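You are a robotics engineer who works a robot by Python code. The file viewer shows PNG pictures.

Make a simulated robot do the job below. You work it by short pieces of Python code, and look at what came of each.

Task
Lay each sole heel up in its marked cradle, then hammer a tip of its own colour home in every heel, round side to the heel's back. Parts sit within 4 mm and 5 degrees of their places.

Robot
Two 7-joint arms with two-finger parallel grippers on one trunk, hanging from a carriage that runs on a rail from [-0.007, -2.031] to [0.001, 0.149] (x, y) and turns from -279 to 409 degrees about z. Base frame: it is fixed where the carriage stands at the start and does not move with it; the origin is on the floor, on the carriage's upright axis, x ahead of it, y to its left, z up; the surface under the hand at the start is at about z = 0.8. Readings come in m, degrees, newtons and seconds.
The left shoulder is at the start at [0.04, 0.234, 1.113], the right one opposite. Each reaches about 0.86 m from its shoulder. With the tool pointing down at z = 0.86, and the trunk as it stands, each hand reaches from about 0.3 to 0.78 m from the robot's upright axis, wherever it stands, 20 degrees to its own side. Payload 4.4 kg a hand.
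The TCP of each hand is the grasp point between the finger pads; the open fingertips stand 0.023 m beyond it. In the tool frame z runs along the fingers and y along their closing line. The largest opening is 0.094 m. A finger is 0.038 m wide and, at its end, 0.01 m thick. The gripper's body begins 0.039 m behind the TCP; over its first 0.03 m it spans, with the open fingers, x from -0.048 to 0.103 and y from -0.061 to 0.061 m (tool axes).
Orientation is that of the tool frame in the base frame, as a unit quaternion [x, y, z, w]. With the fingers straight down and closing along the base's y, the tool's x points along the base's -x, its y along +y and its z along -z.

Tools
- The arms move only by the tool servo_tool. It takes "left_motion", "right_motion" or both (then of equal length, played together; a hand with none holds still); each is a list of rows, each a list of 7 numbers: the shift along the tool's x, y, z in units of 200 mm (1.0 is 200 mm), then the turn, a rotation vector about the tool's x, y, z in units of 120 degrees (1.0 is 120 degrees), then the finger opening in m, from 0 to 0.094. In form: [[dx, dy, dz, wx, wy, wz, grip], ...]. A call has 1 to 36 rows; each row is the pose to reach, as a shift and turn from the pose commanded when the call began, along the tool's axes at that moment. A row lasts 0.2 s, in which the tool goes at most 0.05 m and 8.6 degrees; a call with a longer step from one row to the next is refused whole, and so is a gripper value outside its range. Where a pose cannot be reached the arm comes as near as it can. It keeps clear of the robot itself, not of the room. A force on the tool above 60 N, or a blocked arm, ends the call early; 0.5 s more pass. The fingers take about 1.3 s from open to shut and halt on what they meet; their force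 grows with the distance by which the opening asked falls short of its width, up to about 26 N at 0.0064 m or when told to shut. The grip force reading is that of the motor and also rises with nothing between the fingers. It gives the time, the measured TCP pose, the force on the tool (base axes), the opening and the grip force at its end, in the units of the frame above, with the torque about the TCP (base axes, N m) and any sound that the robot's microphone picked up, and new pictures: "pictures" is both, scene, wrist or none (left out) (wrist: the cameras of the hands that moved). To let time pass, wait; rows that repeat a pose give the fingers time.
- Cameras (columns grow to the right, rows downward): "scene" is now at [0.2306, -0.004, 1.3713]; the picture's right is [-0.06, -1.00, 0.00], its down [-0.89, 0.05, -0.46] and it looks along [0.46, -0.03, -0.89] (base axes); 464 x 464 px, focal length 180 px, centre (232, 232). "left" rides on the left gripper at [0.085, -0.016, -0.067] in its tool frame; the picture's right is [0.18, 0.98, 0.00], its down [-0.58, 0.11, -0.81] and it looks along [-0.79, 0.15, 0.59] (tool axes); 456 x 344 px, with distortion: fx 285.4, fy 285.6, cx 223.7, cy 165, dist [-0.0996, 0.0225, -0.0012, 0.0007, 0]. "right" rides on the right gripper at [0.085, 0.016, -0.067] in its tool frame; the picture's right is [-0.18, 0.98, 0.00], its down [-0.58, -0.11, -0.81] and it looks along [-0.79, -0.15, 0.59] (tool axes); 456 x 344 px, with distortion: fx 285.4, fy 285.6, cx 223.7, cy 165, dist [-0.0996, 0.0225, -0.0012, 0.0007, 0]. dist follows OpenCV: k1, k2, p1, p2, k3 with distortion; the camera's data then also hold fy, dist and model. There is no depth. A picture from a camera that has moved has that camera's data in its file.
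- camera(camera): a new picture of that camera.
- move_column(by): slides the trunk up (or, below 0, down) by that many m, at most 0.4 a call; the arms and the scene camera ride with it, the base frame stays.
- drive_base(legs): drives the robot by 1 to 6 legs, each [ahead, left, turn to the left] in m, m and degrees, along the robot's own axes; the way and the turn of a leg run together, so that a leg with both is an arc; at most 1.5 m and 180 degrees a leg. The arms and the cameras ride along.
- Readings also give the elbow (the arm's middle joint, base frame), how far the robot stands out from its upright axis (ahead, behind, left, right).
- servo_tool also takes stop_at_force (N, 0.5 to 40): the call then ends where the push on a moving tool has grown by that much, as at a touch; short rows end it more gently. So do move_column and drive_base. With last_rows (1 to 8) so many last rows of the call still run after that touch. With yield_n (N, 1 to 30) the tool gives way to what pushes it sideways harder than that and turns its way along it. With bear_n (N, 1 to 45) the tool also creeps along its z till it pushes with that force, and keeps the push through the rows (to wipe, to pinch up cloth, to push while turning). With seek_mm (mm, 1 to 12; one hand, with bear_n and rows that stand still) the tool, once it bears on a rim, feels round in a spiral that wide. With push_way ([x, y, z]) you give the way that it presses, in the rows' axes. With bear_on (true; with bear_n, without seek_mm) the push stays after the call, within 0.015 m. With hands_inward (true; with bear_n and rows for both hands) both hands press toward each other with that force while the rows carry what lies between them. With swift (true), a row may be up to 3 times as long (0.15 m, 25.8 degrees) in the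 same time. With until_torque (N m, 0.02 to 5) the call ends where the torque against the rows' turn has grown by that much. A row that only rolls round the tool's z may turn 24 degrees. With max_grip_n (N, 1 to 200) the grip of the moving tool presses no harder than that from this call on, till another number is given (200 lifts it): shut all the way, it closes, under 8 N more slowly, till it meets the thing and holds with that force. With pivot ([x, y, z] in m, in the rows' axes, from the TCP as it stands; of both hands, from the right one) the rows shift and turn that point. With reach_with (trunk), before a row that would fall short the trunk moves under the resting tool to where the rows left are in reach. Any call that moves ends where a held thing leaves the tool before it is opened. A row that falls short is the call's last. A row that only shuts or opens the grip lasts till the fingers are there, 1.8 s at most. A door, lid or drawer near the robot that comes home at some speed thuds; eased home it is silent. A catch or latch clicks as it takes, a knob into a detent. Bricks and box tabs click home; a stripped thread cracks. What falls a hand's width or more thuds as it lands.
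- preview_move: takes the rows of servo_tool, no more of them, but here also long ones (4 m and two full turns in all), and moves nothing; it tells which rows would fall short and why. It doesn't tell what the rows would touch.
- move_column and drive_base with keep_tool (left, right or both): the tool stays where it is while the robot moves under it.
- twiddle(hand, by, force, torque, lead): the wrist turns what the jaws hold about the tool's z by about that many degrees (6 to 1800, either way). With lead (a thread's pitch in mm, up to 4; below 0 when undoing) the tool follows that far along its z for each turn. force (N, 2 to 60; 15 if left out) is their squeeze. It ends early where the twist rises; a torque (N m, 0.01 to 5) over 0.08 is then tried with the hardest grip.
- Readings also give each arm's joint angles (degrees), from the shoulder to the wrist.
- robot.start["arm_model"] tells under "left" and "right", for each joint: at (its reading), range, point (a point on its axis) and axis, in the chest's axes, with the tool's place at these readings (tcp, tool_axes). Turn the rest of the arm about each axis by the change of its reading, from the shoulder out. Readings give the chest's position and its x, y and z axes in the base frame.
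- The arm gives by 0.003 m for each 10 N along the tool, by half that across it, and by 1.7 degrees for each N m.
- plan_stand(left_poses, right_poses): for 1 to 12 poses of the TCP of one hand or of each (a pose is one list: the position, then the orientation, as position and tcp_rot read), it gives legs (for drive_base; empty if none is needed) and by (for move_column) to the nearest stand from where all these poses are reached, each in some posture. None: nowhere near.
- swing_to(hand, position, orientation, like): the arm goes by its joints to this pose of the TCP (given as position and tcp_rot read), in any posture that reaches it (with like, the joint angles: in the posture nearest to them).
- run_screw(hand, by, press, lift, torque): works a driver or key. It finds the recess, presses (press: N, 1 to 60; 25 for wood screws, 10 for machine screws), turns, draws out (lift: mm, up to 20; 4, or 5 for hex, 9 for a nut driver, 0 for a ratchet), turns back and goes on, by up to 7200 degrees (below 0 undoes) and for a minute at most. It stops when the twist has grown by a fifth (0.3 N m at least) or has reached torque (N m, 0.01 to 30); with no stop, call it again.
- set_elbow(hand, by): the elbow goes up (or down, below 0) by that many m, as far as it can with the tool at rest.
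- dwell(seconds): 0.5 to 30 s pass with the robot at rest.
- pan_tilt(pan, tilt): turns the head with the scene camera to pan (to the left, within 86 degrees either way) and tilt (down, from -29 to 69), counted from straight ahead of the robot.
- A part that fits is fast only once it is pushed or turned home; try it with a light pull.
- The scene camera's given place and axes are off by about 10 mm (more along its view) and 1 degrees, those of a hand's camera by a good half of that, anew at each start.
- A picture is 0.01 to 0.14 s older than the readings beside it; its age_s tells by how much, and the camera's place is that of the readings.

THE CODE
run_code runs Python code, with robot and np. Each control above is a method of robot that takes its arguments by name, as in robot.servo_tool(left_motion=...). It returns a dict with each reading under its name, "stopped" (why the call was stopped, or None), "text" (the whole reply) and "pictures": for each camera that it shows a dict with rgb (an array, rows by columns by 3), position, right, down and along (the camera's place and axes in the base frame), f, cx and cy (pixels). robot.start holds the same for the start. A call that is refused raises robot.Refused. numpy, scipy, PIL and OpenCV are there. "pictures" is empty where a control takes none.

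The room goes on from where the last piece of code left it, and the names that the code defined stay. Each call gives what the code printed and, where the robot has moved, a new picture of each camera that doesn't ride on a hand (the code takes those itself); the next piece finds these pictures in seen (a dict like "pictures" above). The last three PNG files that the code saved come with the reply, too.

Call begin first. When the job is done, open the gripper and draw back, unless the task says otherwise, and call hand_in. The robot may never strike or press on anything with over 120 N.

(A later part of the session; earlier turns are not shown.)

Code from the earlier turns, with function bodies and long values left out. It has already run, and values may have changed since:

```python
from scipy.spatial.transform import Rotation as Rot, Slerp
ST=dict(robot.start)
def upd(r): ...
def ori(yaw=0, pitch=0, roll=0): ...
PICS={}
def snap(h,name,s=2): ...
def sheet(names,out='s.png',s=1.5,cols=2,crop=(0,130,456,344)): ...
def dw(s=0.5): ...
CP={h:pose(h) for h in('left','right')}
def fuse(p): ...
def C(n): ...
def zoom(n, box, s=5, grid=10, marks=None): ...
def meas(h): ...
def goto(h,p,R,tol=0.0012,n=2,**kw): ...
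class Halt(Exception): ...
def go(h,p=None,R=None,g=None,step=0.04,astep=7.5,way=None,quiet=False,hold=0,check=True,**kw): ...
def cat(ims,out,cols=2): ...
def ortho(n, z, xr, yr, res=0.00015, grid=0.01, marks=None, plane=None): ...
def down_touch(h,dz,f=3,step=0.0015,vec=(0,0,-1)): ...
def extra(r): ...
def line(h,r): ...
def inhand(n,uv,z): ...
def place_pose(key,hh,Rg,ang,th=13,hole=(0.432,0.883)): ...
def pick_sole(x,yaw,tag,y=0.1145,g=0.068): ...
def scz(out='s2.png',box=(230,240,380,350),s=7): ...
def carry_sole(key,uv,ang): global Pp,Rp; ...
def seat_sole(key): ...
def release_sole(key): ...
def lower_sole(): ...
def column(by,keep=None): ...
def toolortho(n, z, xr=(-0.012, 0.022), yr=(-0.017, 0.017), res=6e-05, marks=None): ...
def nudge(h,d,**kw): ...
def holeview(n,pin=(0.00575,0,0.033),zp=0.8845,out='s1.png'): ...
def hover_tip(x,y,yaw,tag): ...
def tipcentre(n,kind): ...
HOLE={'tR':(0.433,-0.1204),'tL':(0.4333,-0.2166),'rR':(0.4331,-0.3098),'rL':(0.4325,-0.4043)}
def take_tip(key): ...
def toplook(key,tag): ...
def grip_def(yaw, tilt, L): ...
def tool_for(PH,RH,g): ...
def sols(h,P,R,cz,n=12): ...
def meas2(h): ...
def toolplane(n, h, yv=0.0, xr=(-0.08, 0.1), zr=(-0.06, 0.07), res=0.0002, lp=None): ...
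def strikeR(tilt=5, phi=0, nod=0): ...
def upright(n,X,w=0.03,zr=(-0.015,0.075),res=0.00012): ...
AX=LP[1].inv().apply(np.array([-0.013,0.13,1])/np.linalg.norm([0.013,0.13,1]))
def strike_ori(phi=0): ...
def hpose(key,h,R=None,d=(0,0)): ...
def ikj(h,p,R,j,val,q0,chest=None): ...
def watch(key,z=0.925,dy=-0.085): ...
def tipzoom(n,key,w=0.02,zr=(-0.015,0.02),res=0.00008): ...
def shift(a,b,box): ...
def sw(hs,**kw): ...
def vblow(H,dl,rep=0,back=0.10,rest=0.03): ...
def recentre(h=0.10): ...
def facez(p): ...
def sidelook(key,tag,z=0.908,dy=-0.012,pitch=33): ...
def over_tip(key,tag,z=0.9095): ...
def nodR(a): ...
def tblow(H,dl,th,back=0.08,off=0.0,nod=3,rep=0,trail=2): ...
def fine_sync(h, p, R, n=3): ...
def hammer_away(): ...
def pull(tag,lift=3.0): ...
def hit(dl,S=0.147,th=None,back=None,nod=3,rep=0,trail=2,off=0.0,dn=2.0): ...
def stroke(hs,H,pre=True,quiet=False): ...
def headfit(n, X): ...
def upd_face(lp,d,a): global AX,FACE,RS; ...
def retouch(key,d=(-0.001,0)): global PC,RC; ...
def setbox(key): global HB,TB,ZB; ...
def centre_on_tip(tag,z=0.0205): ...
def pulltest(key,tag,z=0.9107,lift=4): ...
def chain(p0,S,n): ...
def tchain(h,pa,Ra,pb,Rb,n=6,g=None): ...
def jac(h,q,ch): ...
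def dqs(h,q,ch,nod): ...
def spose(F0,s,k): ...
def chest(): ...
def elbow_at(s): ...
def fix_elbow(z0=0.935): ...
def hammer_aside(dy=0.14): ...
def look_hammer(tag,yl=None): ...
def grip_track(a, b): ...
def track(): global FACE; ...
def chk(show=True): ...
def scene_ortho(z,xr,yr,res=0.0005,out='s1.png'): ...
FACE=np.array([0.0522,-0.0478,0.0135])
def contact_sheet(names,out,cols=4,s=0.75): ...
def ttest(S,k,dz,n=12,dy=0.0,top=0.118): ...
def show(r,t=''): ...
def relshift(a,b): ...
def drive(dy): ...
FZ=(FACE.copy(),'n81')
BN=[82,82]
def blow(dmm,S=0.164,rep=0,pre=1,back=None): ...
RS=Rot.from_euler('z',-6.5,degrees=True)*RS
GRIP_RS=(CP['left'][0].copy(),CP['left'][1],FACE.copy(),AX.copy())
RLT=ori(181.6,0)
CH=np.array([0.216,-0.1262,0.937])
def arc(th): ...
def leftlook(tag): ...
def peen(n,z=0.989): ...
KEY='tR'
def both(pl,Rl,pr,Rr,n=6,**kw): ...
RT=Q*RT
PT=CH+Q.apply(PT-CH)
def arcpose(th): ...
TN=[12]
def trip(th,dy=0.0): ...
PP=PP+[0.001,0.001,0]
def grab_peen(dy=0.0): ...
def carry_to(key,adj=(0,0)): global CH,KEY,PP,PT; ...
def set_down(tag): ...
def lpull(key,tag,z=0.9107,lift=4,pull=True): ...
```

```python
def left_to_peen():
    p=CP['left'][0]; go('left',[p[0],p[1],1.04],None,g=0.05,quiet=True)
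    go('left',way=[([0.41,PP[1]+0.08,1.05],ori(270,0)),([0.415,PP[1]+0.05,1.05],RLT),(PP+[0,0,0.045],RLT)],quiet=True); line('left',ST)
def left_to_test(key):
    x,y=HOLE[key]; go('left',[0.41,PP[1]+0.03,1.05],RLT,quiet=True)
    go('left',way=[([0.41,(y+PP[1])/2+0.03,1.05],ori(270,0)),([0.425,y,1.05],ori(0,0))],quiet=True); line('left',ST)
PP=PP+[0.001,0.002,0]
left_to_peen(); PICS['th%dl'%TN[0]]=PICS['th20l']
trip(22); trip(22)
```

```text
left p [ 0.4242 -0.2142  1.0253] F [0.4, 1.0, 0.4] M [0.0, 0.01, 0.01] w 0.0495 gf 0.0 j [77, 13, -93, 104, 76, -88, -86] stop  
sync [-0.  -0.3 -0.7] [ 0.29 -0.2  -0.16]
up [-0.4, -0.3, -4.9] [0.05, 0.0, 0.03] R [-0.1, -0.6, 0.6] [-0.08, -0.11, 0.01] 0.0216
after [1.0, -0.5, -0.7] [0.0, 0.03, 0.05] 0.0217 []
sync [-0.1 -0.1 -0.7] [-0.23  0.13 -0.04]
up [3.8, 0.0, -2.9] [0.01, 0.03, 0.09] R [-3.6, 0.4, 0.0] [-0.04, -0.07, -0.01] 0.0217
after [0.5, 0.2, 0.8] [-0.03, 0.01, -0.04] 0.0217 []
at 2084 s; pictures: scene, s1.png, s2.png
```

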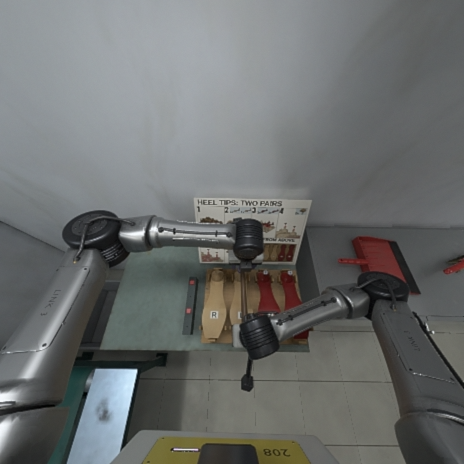

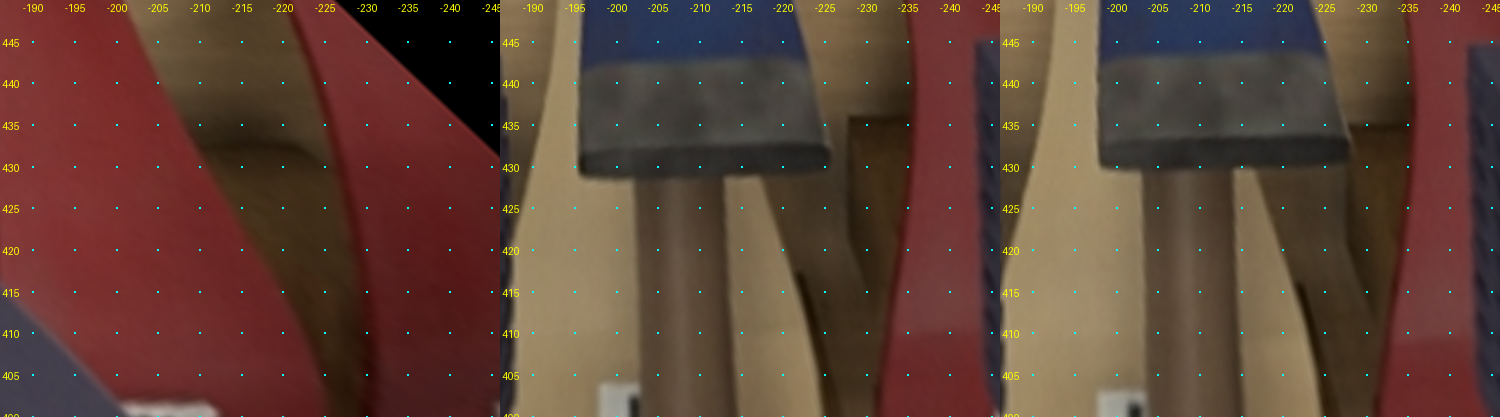

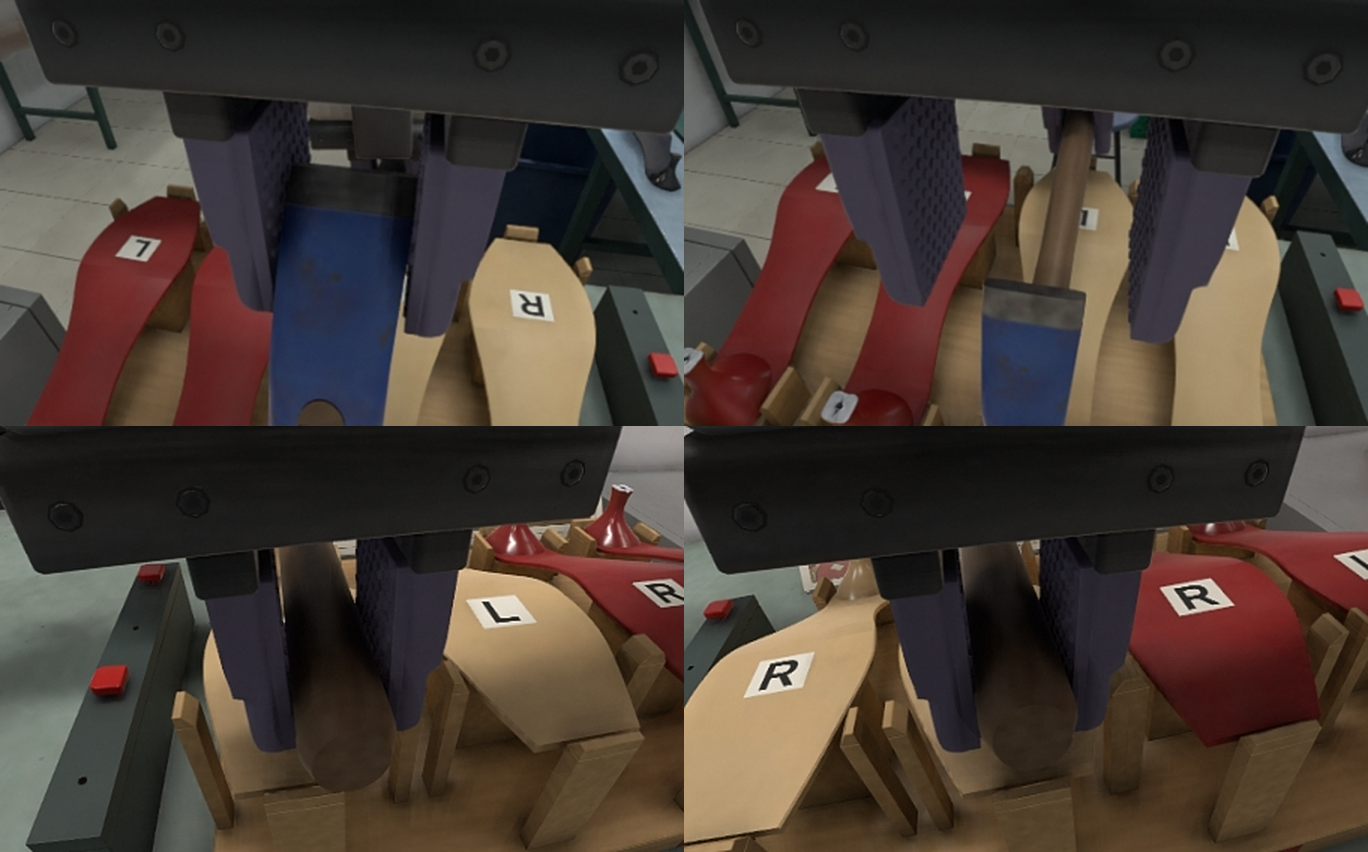

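```python
PP=PP+[0.002,-0.001,0]
grab_peen(); carry_to('tR',adj=(-0.004,-0.001)); set_down('th21l')
cat([peen('th6l'),peen('th21l')],'s2.png')
left_to_test('tL'); print(ST['left_elbow'])
lpull('tL','y18')
```

```text
sync [-0.3 -0.2  1.7] [ 0.12 -0.13 -0.01]
[-0.0009, -0.0778, -1.2] None []
landing off [ 4.6  0.4 -0. ] -0.08
left p [ 0.4162 -0.124   1.0038] F [-0.9, 0.8, -5.9] M [0.0, -0.04, -0.02] w 0.0298 gf 12.1 j [74, 12, -94, 103, 74, -86, -86] stop  
right p [ 0.2181 -0.1286  0.9408] F [0.9, -1.4, 1.7] M [0.03, -0.06, -0.11] w 0.0217 gf 26.0 j [54, 27, -101, 137, 47, -91, 109] stop  
left p [ 0.4213 -0.1222  0.9793] F [0.5, 0.4, -2.4] M [0.0, -0.01, -0.13] w 0.0298 gf 12.3 j [72, 12, -95, 101, 72, -84, -88] stop  
right p [ 0.2183 -0.1286  0.9404] F [-0.4, -0.4, 0.1] M [0.0, 0.13, -0.04] w 0.0217 gf 26.3 j [54, 27, -101, 137, 47, -91, 108] stop  
left p [ 0.4242 -0.2179  1.0505] F [-0.4, 0.4, -0.4] M [0.01, -0.02, 0.02] w 0.0496 gf 0.1 j [68, -2, -79, 90, 68, -101, 89] stop  
[0.3895, 0.1011, 1.1667]
sync [-2.1 -1.6 -0.5] [-0.18  0.26  0.24]
[ 0.4395 -0.2157  0.9119]
left p [ 0.4394 -0.2167  0.9122] F [0.0, -0.3, -0.4] M [-0.03, 0.0, -0.04] w 0.0149 gf 6.3 j [59, -3, -87, 77, 59, -87, 81] stop  
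left p [ 0.4381 -0.216   0.9144] F [0.0, 0.7, 0.4] M [0.01, -0.02, 0.04] w 0.0149 gf 6.4 j [59, -3, -87, 77, 59, -88, 81] stop
at 2128 s; pictures: scene, s2.png, s1.png
```

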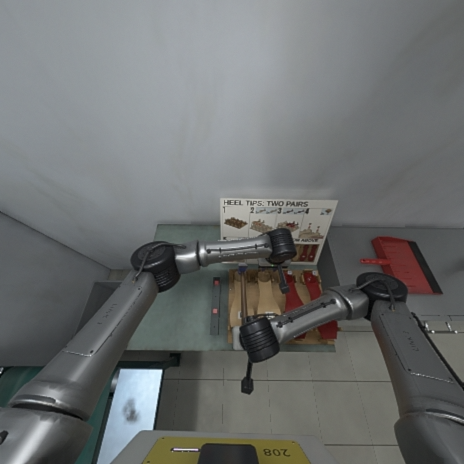

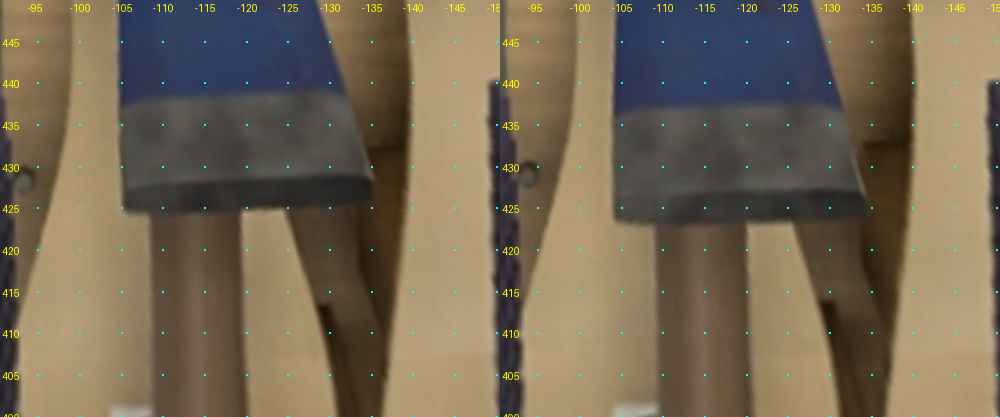

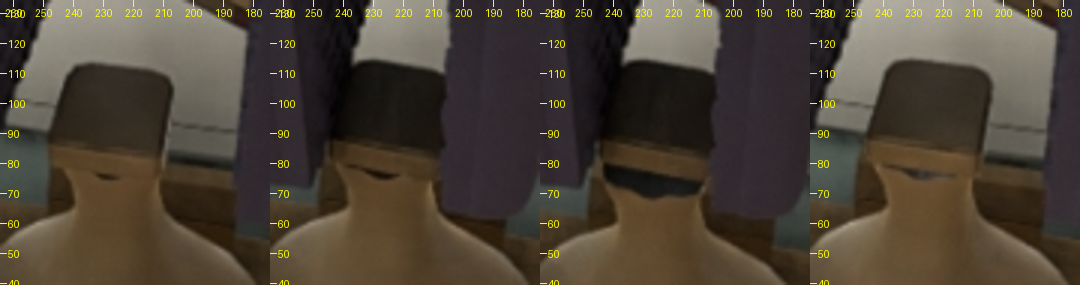

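```python
print(PP,PT,CH,[ (n,PICS[n]['tp'].round(3).tolist()) for n in('p1','p2','p3','p4','p5','p6')])
p=CP['left'][0]; go('left',[p[0],p[1],1.05],None,g=0.05,quiet=True); go('left',[0.42,-0.10,1.05],None,quiet=True)
left_to_peen(); PICS['th%dl'%TN[0]]=PICS['th21l']
for i in range(3): trip(19)
```

```text
[ 0.423  -0.1205  0.98  ] [ 0.218  -0.1288  0.9398] [ 0.212  -0.1272  0.937 ] [('p1', [0.35, -0.024, 0.894]), ('p2', [0.352, -0.025, 0.879]), ('p3', [0.352, -0.025, 0.879]), ('p4', [0.352, -0.026, 0.91]), ('p5', [0.252, -0.023, 0.88]), ('p6', [0.252, -0.025, 0.879])]
left p [ 0.4232 -0.1205  1.0283] F [0.1, -0.1, 0.2] M [-0.02, 0.0, -0.02] w 0.0498 gf 0.0 j [79, 13, -95, 104, 78, -86, -86] stop  
sync [1.7 0.5 0.9] [ 0.51  0.12 -0.25]
up [2.5, 0.0, -3.3] [0.01, -0.01, 0.04] R [-3.2, -0.4, 0.4] [0.03, -0.07, -0.05] 0.0217
after [0.4, -0.9, 1.2] [-0.05, 0.03, -0.11] 0.0217 []
sync [ 0.1  0.2 -0.3] [-0.17 -0.05  0.15]
up [2.5, 0.6, -3.2] [0.01, -0.02, 0.03] R [-3.2, 0.0, -0.1] [0.03, 0.01, -0.06] 0.0217
after [1.1, -0.8, -0.3] [-0.07, -0.01, -0.15] 0.0217 []
sync [ 0.2 -1.6  0.1] [ 0.1   0.08 -0.19]
up [-0.5, 0.0, -4.8] [0.01, 0.03, 0.05] R [0.4, 0.2, 0.4] [-0.06, -0.06, 0.03] 0.0217
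after [0.9, -0.5, -0.1] [-0.06, 0.08, -0.1] 0.0217 []
at 2184 s; pictures: scene, s1.png, s2.png
```

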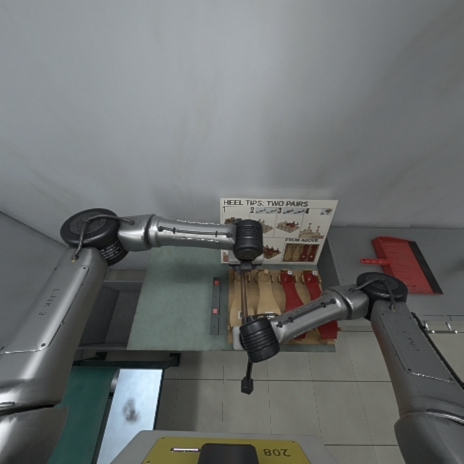

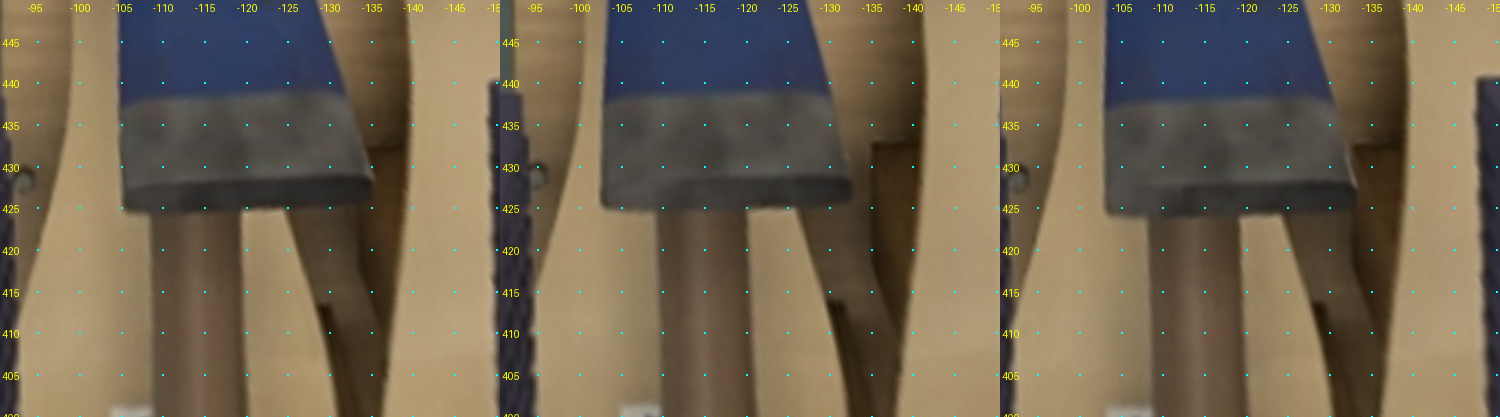

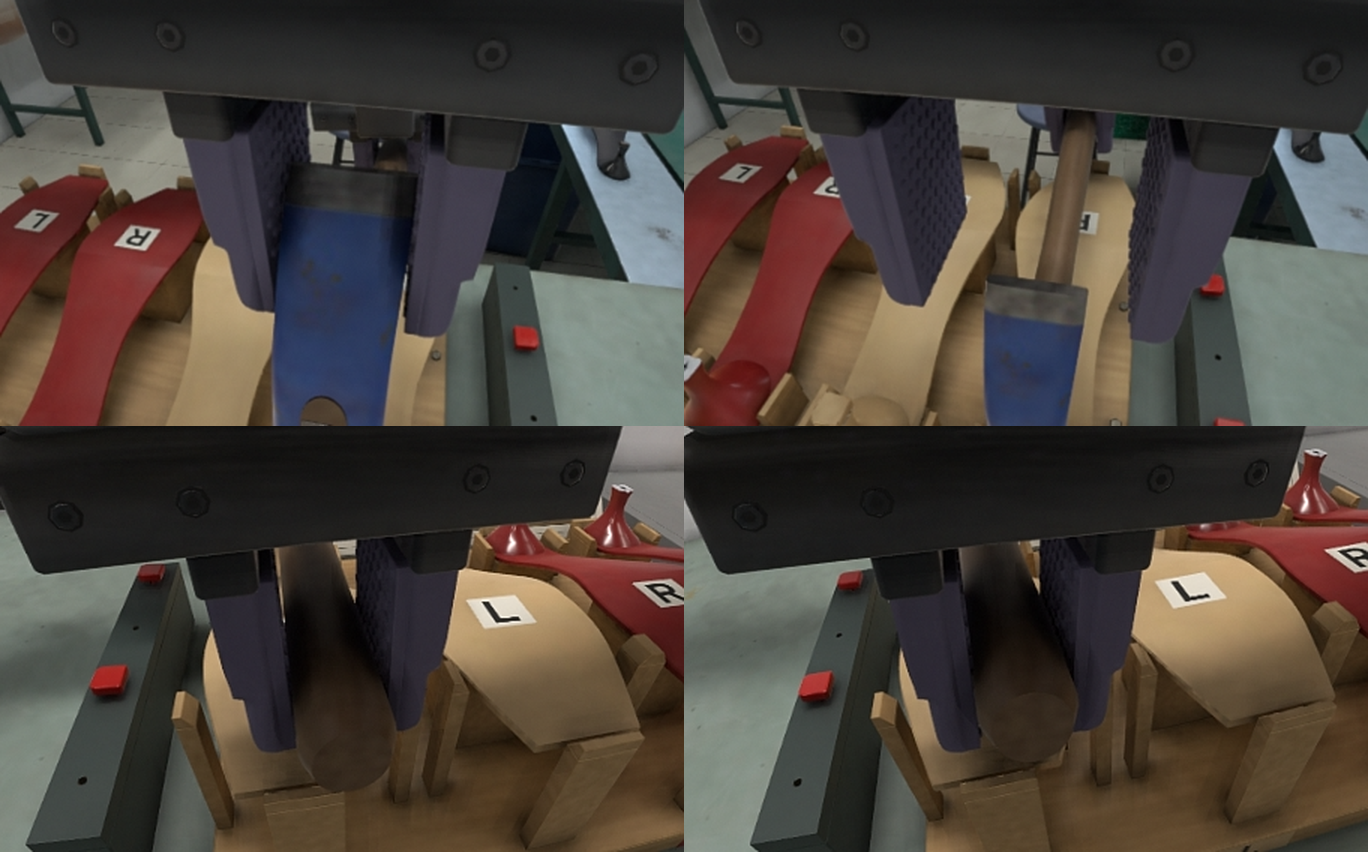

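```python
Rg=GRIP_RS[1]
go('left',way=[([0.41,-0.03,1.05],RLT),([0.385,-0.03,0.99],Rg)],quiet=True); goto('left',[0.385,-0.03,0.985],Rg,tol=0.001); dw(); snap('left','th30l')
Rv=Rot.from_euler('z',38,degrees=True)*strikeR(15)
go('left',[0.385,-0.0,0.985],Rg,quiet=True)
def upr(n,X,w,zr,res):
    p=dict(fuse(PICS[n]))
    for k in('position','right','down','along'): p[k]=np.array(p[k])
    A=np.array([[0,0,1],[1,0,0],[0,1,0]]); p['position']=A@(p['position']-X)
    for k in('right','down','along'): p[k]=A@p[k]
    return ortho(p,0,zr,(-w,w),res,0.01)
cat([upr('th5l',np.array([0.26,-0.1255,0.937]),0.1,(-0.04,0.04),0.0002),upr('th30l',np.array([0.26,-0.1265,0.937]),0.1,(-0.04,0.04),0.0002)],'s1.png',1)
sheet(['th5l','th30l'],'s2.png',crop=(0,60,456,344))
```

```text
at 2191 s; pictures: scene, s1.png, s2.png
```

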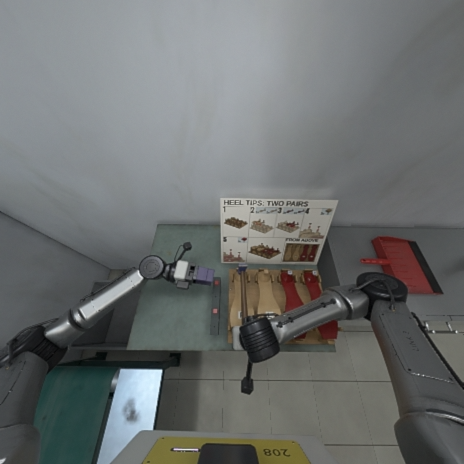

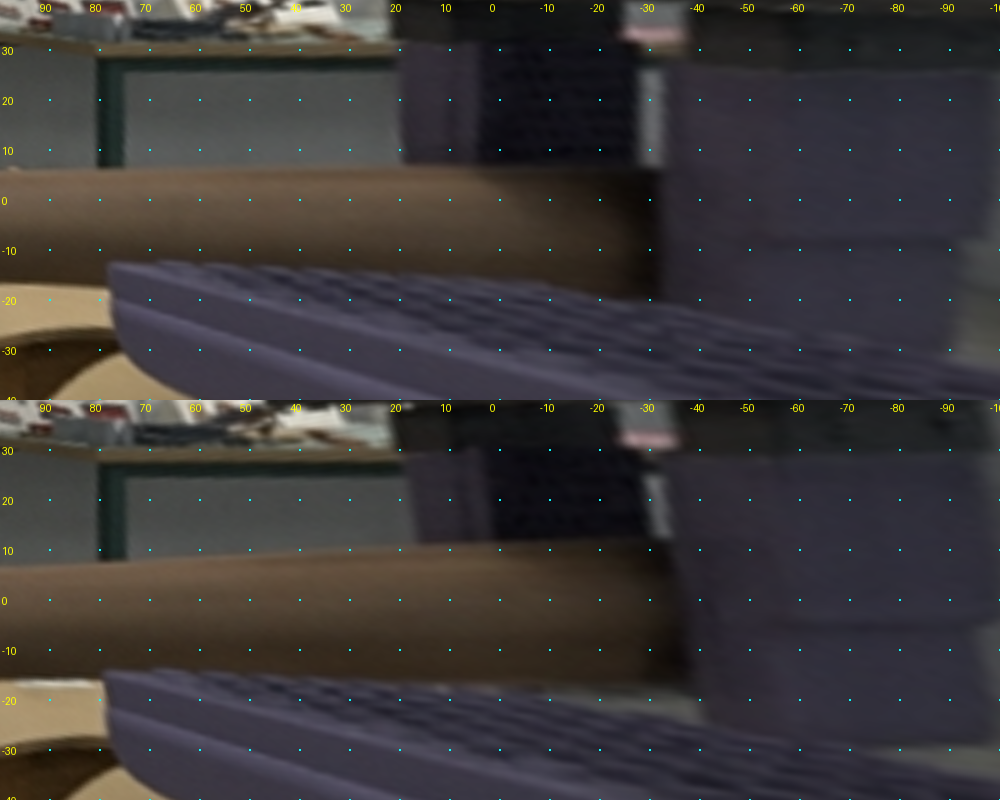

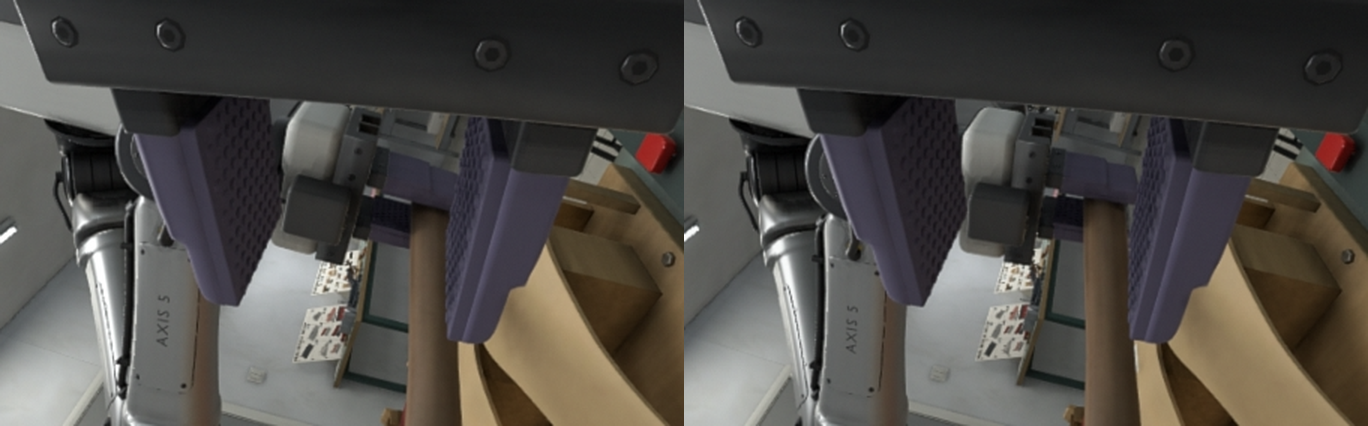

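```python
go('left',way=[([0.41,-0.03,1.05],RLT),(PP+[0,0,0.045],RLT)],quiet=True)
grab_peen(0.001); carry_to('tL')
PT=PT+[0.003,0,-0.005]; CH=CH+[0.003,0,0.002]; PP=PP+[0.0006,0.0005,0]
both(*arcpose(6),PT,RT,n=5); r=dw(0.6); line('left',r); line('right',r)
for i,th in enumerate((19,19,19)):
    if i==0:
        go('left',way=[arcpose(t) for t in (10,14,th)],step=0.006,stop_at_force=16,quiet=True); r=dw(0.6); print('up',r['left_ft_force'],r['right_ft_force'],r['right_moment'])
        go('left',None,None,g=0.05,hold=2,quiet=True); r=dw(0.6); print('after',r['right_ft_force'],r['right_moment'],r['right_grip_width'],extra(r))
        go('left',PP+[0,0,0.042],RLT,quiet=True,step=0.01); dw(); snap('left','th%dl'%TN[0])
    else: trip(th)
```

```text
sync [-0.7  0.7  0.4] [-0.06 -0.12  0.19]
[0.0036, -0.1738, -0.9] None []
landing off [-1.  -3.2  0. ] -0.01
left p [ 0.4193 -0.2176  1.0015] F [1.1, 0.2, -4.3] M [0.09, 0.03, -0.03] w 0.0295 gf 12.8 j [65, 13, -84, 103, 66, -96, -91] stop  
right p [ 0.2189 -0.2239  0.9411] F [-0.9, -0.6, 0.5] M [-0.01, -0.05, -0.05] w 0.0217 gf 26.0 j [54, 26, -101, 137, 47, -91, 108] stop  
left p [ 0.4198 -0.2162  1.0018] F [1.1, -1.4, -4.7] M [-0.02, 0.0, 0.12] w 0.0295 gf 12.5 j [65, 13, -84, 104, 66, -96, -91] stop  
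right p [ 0.2218 -0.2223  0.9363] F [-1.7, 1.9, 0.6] M [-0.06, -0.1, 0.16] w 0.0217 gf 25.7 j [54, 26, -101, 136, 47, -90, 108] stop  
up [1.9, -0.2, -4.2] [-0.4, -0.1, 0.5] [0.03, -0.05, 0.0]
after [0.3, 0.1, -0.2] [-0.05, 0.05, 0.0] 0.0216 []
sync [ 2.2  2.1 -0.9] [ 0.22 -0.49 -0.22]
up [-2.2, 0.4, -6.6] [0.03, 0.02, 0.05] R [2.0, 0.5, 1.7] [-0.05, -0.01, 0.02] 0.0216
after [0.2, -0.5, -0.5] [-0.02, 0.09, -0.13] 0.0216 []
sync [-1.1  0.5  0. ] [-0.08  0.28  0.04]
up [-2.3, -0.1, -8.0] [0.05, -0.03, 0.03] R [3.6, 0.2, 2.4] [-0.08, -0.02, 0.03] 0.0216
after [0.2, -0.4, -0.2] [0.02, 0.05, -0.08] 0.0216 []
at 2248 s; pictures: scene, s1.png, s2.png
```

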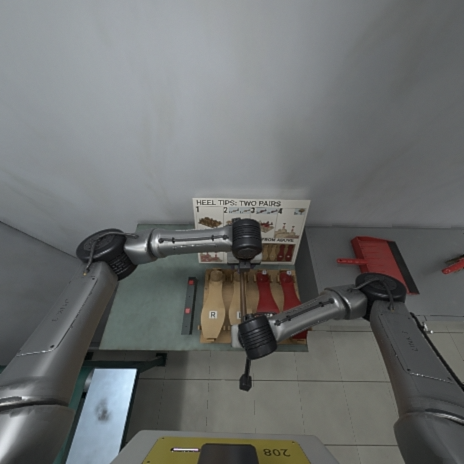

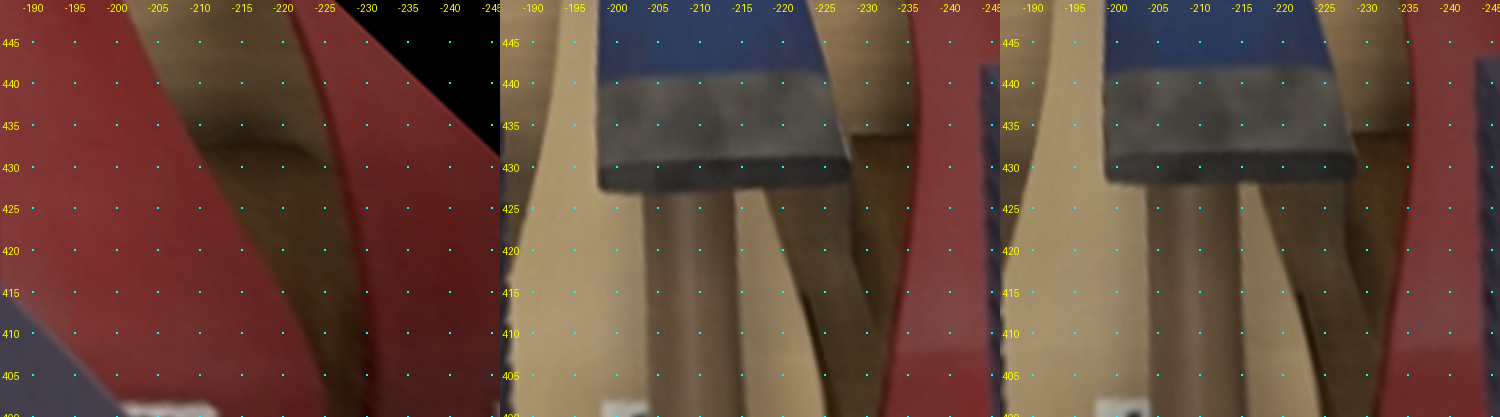

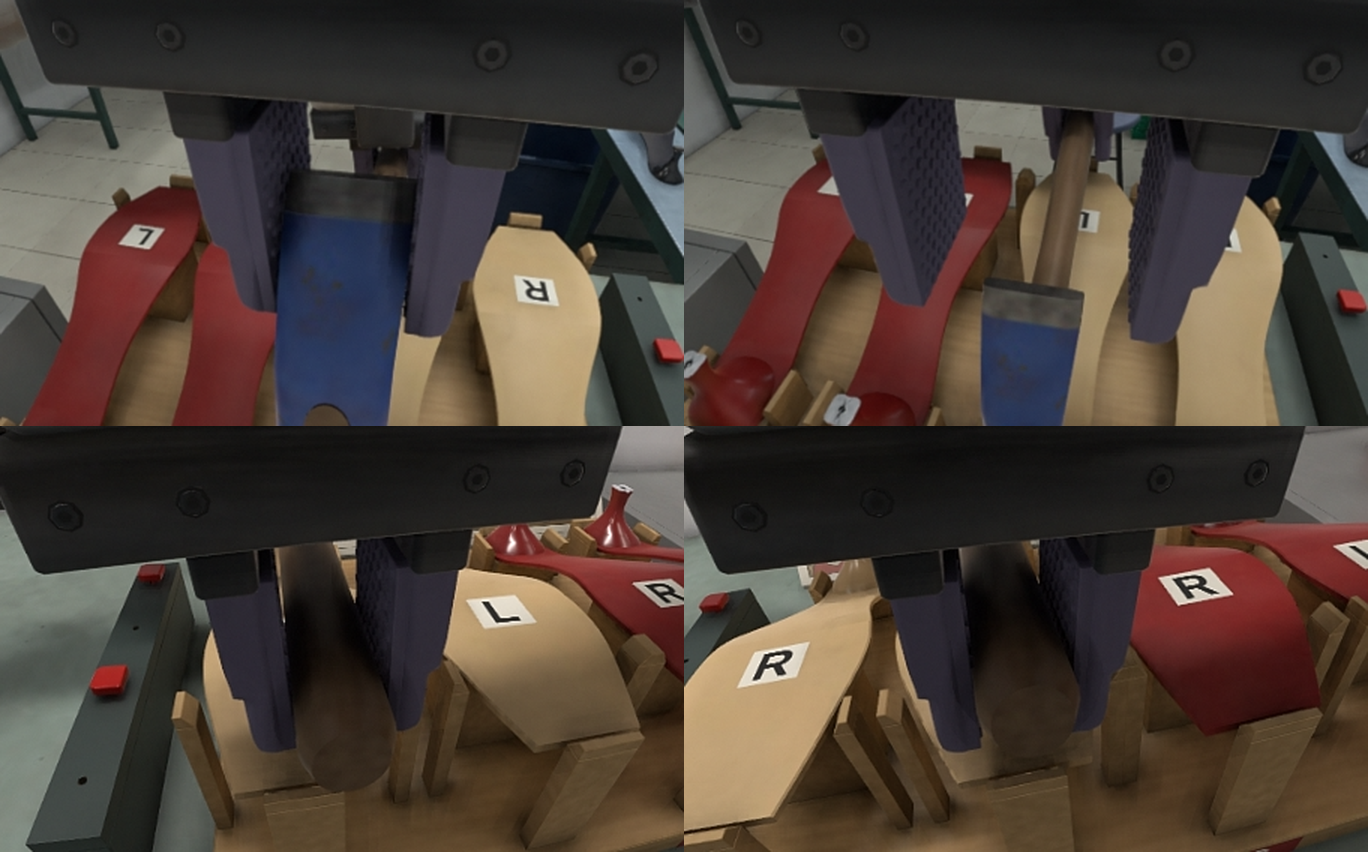

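```python
def regrip_left(tag):
    x,y=HOLE[KEY]; R=Rot.from_euler('z',5.5,degrees=True)*strikeR(11.3); P=np.array([0.3805,y+0.003,0.9372])
    pre=P+R.apply([0,0,-0.05])
    go('left',way=[([0.41,y+0.08,1.05],RLT),([0.385,y+0.085,1.0],R)],quiet=True)
    go('left',pre,R,g=0.04,quiet=True,step=0.015); fine_sync('left',pre,R,n=2); snap('left',tag+'a')
    r=go('left',P,R,step=0.004,stop_at_force=3); dw(); snap('left',tag+'b'); line('left',ST)
    sheet([tag+'a',tag+'b','ho5l','th3l'],'s2.png',crop=(0,60,456,344)); return P,R
PG,RG=regrip_left('rg1')
```

```text
sync [ 1.4 -0.4  0.3] [-0.15  0.05 -0.09]
left p [ 0.3789 -0.2134  0.9374] F [-0.4, -0.2, -0.7] M [0.02, 0.0, 0.03] w 0.0394 gf 0.0 j [25, 31, -65, 106, 101, -23, -157] stop  
left p [ 0.3789 -0.2135  0.9375] F [0.0, -0.1, -0.4] M [0.01, 0.0, 0.01] w 0.0394 gf 0.0 j [25, 31, -65, 106, 101, -23, -157] stop
at 2259 s; pictures: scene, s2.png
```

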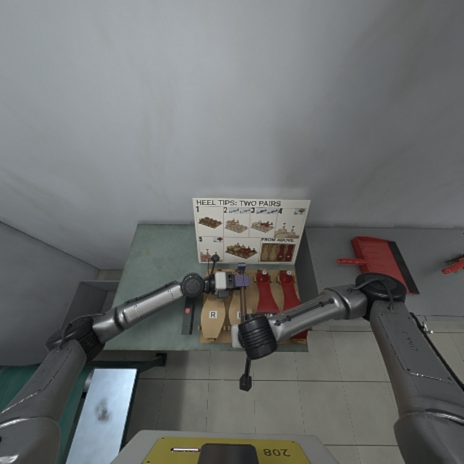

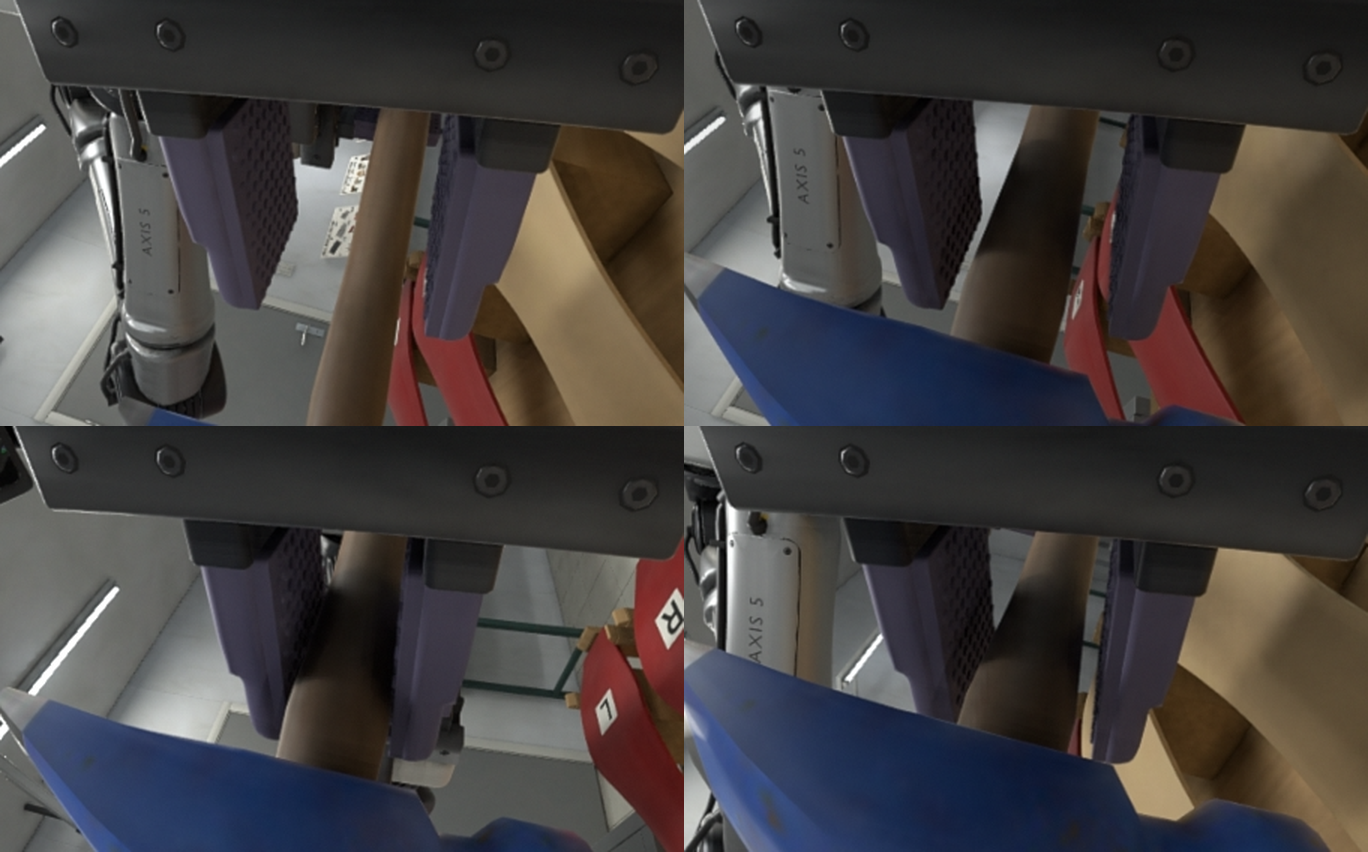

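```python
def finish_regrip(tag):
    global FACE,AX,RS,FZ,BN
    go('left',None,None,g=0.0,max_grip_n=200,quiet=True); r=dw(1.0); line('left',r); line('right',r)
    assert 0.021<r['left_grip_width']<0.024 and r['left_grip_force']>24
    go('right',None,None,g=0.05,quiet=True,hold=1); r=dw(0.5); line('left',r)
    p,R=CP['right']; go('right',[p[0]+0.005,p[1],0.985],ori(1.6,0),step=0.008,stop_at_force=4,quiet=True)
    go('right',[0.30,p[1]-0.13,1.0],ori(30,0),quiet=True)
    lp=meas('left'); FACE=lp[1].inv().apply(np.array([*HOLE[KEY],0.8892])-lp[0]); AX=lp[1].inv().apply([0,0,1]); RS=strike_ori(0); print(FACE,AX)
    nudge('left',(0,0,10),step=0.002); nudge('left',(0,0,50),step=0.015)
nudge('left',(1,-2,1.0),step=0.001)
finish_regrip('rg1')
go('right',[0.41,-0.33,0.99],ori(80,30),quiet=True)
column(1.135-ST['chest position'][2],'both'); print(ST['left_elbow'],ST['right_elbow'])
```

```text
left p [ 0.3814 -0.2155  0.9378] F [-0.3, 1.7, -1.8] M [0.02, -0.3, -0.2] w 0.0221 gf 26.1 j [26, 31, -65, 106, 100, -24, -157] stop  
right p [ 0.2221 -0.2233  0.9365] F [-1.1, -1.6, 2.5] M [0.04, 0.01, -0.05] w 0.0216 gf 26.1 j [54, 26, -101, 136, 47, -90, 108] stop  
left p [ 0.3809 -0.2159  0.938 ] F [-0.5, -1.1, -1.4] M [0.02, 0.04, -0.01] w 0.0221 gf 25.7 j [26, 31, -65, 106, 100, -23, -156] stop  
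[ 0.0526 -0.0468  0.015 ] [-0.0016  0.981  -0.1941]
[0.0, -0.1754, 1.1334] []
left p [ 0.3827 -0.2182  0.9971] F [-0.4, -0.5, -5.1] M [0.0, 0.17, -0.02] w 0.0221 gf 25.9 j [44, 32, -57, 129, 68, -36, -97] stop  
right p [ 0.4086 -0.3259  0.9908] F [0.8, 0.6, 0.7] M [-0.01, 0.01, 0.0] w 0.0499 gf 0.0 j [89, 56, -88, 129, 94, -61, -9] stop  
[0.2885, 0.2316, 0.9056] [0.2688, -0.7051, 1.1273]
at 2277 s; pictures: scene
```

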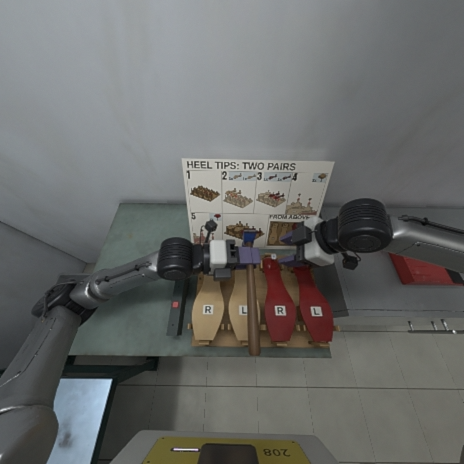

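```python
upd(robot.set_elbow(hand='left',by=0.07))
column(1.258-ST['chest position'][2])
go('left',[0.36,-0.04,1.10],RS,quiet=True,step=0.025)
go('right',[0.40,-0.40,1.05],ori(30,10),g=0.06,quiet=True)
drive(-ST['chest position'][1])
go('left',[0.36,0.17,1.08],RS,quiet=True,step=0.025); line('left',ST); print(ST['left_elbow'],ST['stands out'])
go('right',[0.42,-0.2,0.975],ori(10,0),g=0.06,quiet=True)
cat([toplook('tR','tk11'),toplook('tL','tk12')],'s1.png')
```

```text
[-0.0, -0.1746, 1.2572] []
left p [ 0.3817 -0.2188  1.1237] F [0.3, 0.3, -4.8] M [0.01, 0.19, -0.01] w 0.0221 gf 25.8 j [59, 38, -74, 129, 62, -23, -84] stop  
right p [ 0.4086 -0.3262  1.1184] F [-0.8, 0.3, -0.7] M [0.01, 0.0, 0.01] w 0.0499 gf 0.0 j [88, 56, -88, 129, 94, -62, -9] stop  
[0.0002, -0.0033, -1.0] [0.0004, -0.0034, 1.251] None []
left p [0.3625 0.1697 1.0789] F [-0.5, -0.4, -4.8] M [0.02, 0.17, 0.03] w 0.0221 gf 25.9 j [28, 69, -45, 129, 138, -39, -166] stop  
[0.1442, 0.5711, 1.1224] [0.474, 0.094, 0.654, 0.605]
at 2296 s; pictures: scene, s1.png
```

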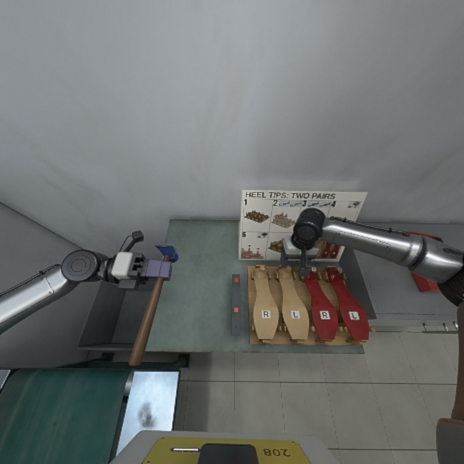

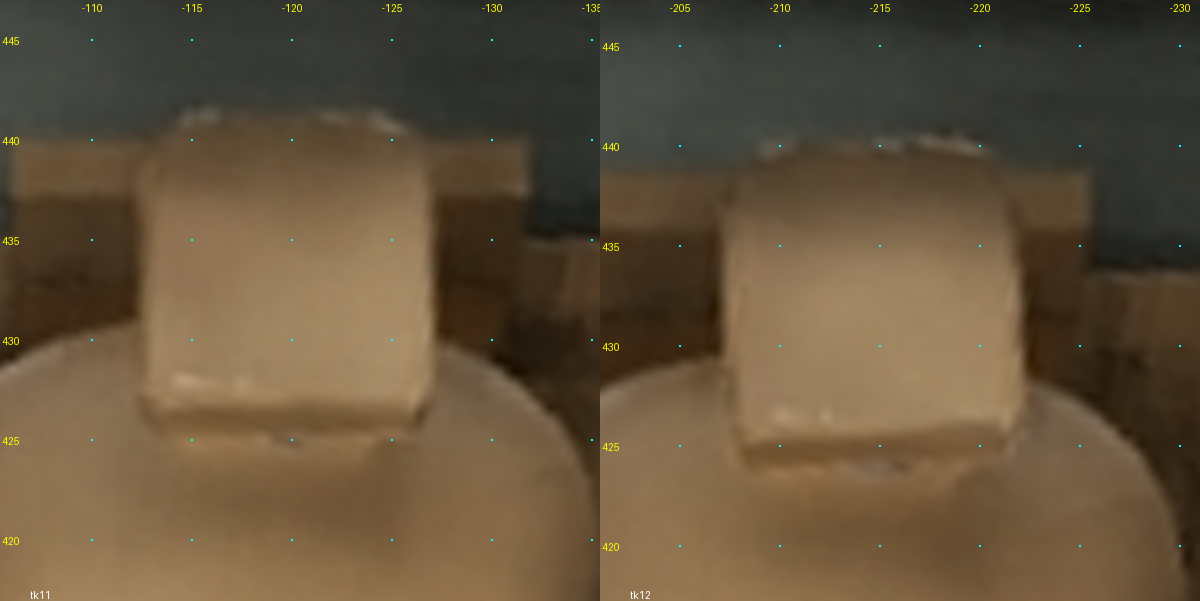

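```python
def square(key,tag,yaw=0.0,z=0.9100):
    x,y=HOLE[key]; P=np.array([x+0.0045,y,z]); R=ori(yaw,0)
    go('right',P+[0,0,0.03],R,g=0.03,quiet=True,step=0.015); fine_sync('right',P+[0,0,0.012],R)
    go('right',P,R,step=0.003,stop_at_force=4,quiet=True,hold=1); dw(); snap('right',tag+'a'); c,w=centre_on_tip(tag+'a'); print(fuse(PICS[tag+'a'])['tp2'],c,w)
    if abs(c)>0.4 and abs(w-14.7)<1.5: nudge('right',(0,c,0)); dw(); snap('right',tag+'a'); print(centre_on_tip(tag+'a'))
    go('right',None,None,g=0.0,max_grip_n=8,quiet=True); r=dw(1.0); line('right',r); snap('right',tag+'b'); print('hand yaw err',(fuse(PICS[tag+'b'])['tR2']*ori(0,0).inv()).as_rotvec(degrees=True).round(2))
    go('right',None,None,g=0.03,quiet=True); dw(); snap('right',tag+'d')
    nudge('right',(0,0,40),step=0.012)
HOLE['tL']=(0.4330,-0.2150)
square('tL','sq1',yaw=-0.5)
cat([toplook('tL','tk13')],'s2.png')
go('right',[0.38,-0.12,0.975],ori(45,0),g=0.03,quiet=True); go('right',[0.30,-0.04,0.96],ori(90,0),quiet=True)
hover_tip(0.296,-0.025,90,'p7'); print(tipcentre('p7','r'))
```

```text
sync [-0.2 -1.   0.3] [-0.09  0.02 -0.16]
[ 0.4373 -0.214   0.9105] -1.1499999999999986 14.7
(np.float64(1.1500000000000004), np.float64(14.7))
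right p [ 0.4374 -0.2158  0.9107] F [-0.8, 0.7, 0.2] M [-0.02, 0.01, -0.03] w 0.0147 gf 7.0 j [76, 47, -102, 113, 72, -73, 70] stop  
hand yaw err [-0.12  0.04 -0.69]
[ 0.2955 -0.0192  0.8802]
{'y': np.float64(1.18), 'w': np.float64(14.2), 'far': np.float64(1.2), 'near': np.float64(-17.7)}
at 2323 s; pictures: scene, s2.png, s1.png
```

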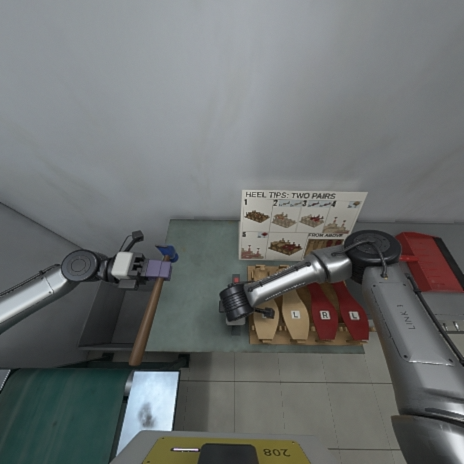

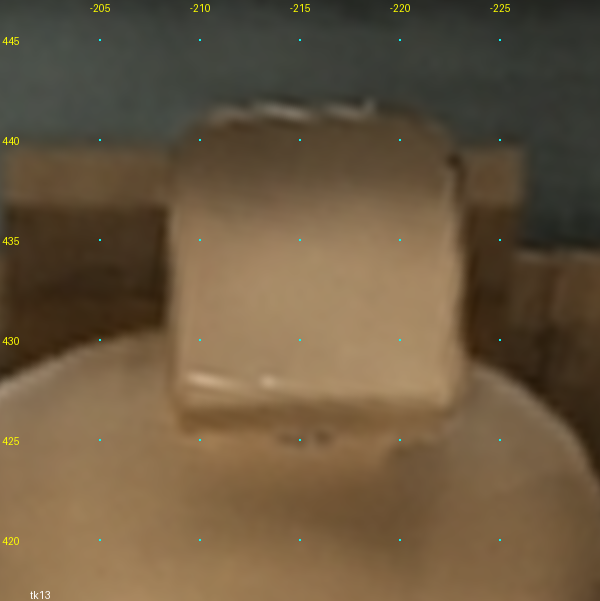

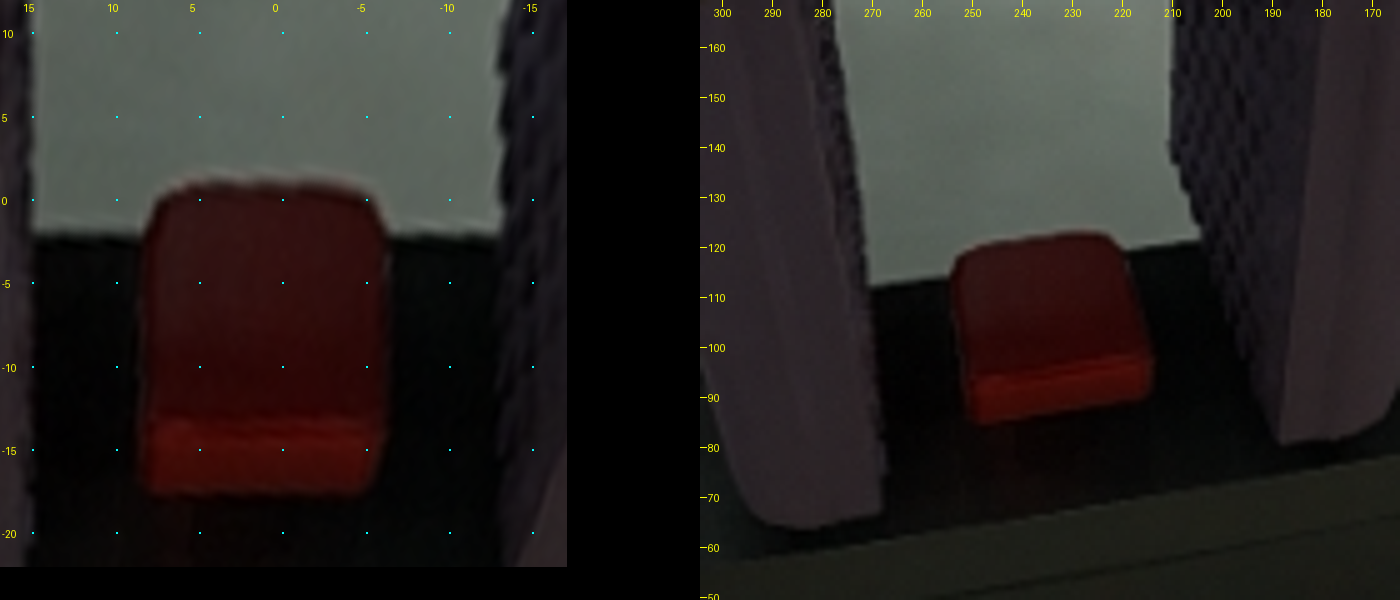

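```python
nudge('right',(-0.7,0,-1.0),step=0.001); dw(); snap('right','p8'); tc=tipcentre('p8','r'); print(fuse(PICS['p8'])['tp2'],tc)
assert abs(tc['y'])<1.3 and abs(tc['far']-2.2)<1.3
take_tip('rR')
```

```text
[ 0.2955 -0.0201  0.8799] {'y': np.float64(1.37), 'w': np.float64(14.7), 'far': np.float64(2.1), 'near': np.float64(-17.0)}
Traceback (most recent call last):
  File "code192", line 3, in <module>
    assert abs(tc['y'])<1.3 and abs(tc['far']-2.2)<1.3
           ^^^^^^^^^^^^^^^^^^^^^^^^^^^^^^^^^^^^^^^^^^^
AssertionError
at 2325 s; pictures: scene
```

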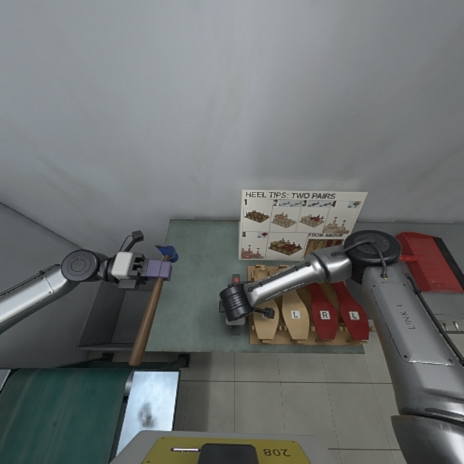

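```python
def centre_pick(tag):
    for i in range(4):
        dw(); snap('right',tag); tc=tipcentre(tag,'r'); print(fuse(PICS[tag])['tp2'],tc)
        ey=tc['y']-0.3; ex=(tc['far']-2.2+tc['near']+17.2)/2
        if abs(ey)<0.6 and abs(ex)<0.9: return
        assert abs(ey)<4 and abs(ex)<4 and abs(tc['w']-14.5)<1.2
        nudge('right',(-0.8*ey if abs(ey)>0.4 else 0,0.7*ex if abs(ex)>0.6 else 0,0),step=0.001)
    raise Halt('not centred')
centre_pick('p8')
take_tip('rR')
```

```text
[ 0.2955 -0.0201  0.88  ] {'y': np.float64(1.35), 'w': np.float64(14.8), 'far': np.float64(2.0), 'near': np.float64(-17.0)}
[ 0.2955 -0.0201  0.8799] {'y': np.float64(1.37), 'w': np.float64(14.9), 'far': np.float64(2.0), 'near': np.float64(-17.1)}
[ 0.2948 -0.0202  0.8781] {'y': np.float64(0.0), 'w': np.float64(15.0), 'far': np.float64(2.3), 'near': np.float64(-17.0)}
right p [ 0.2946 -0.0198  0.8788] F [0.4, -0.3, -0.1] M [-0.03, 0.03, 0.01] w 0.0144 gf 13.4 j [73, 16, -113, 122, 60, -76, 21] stop  
tcp [ 0.4371 -0.3089  0.9217] plate at tool z 0.0372 gap 0.0042
at 2344 s; pictures: scene, s1.png, s2.png
```

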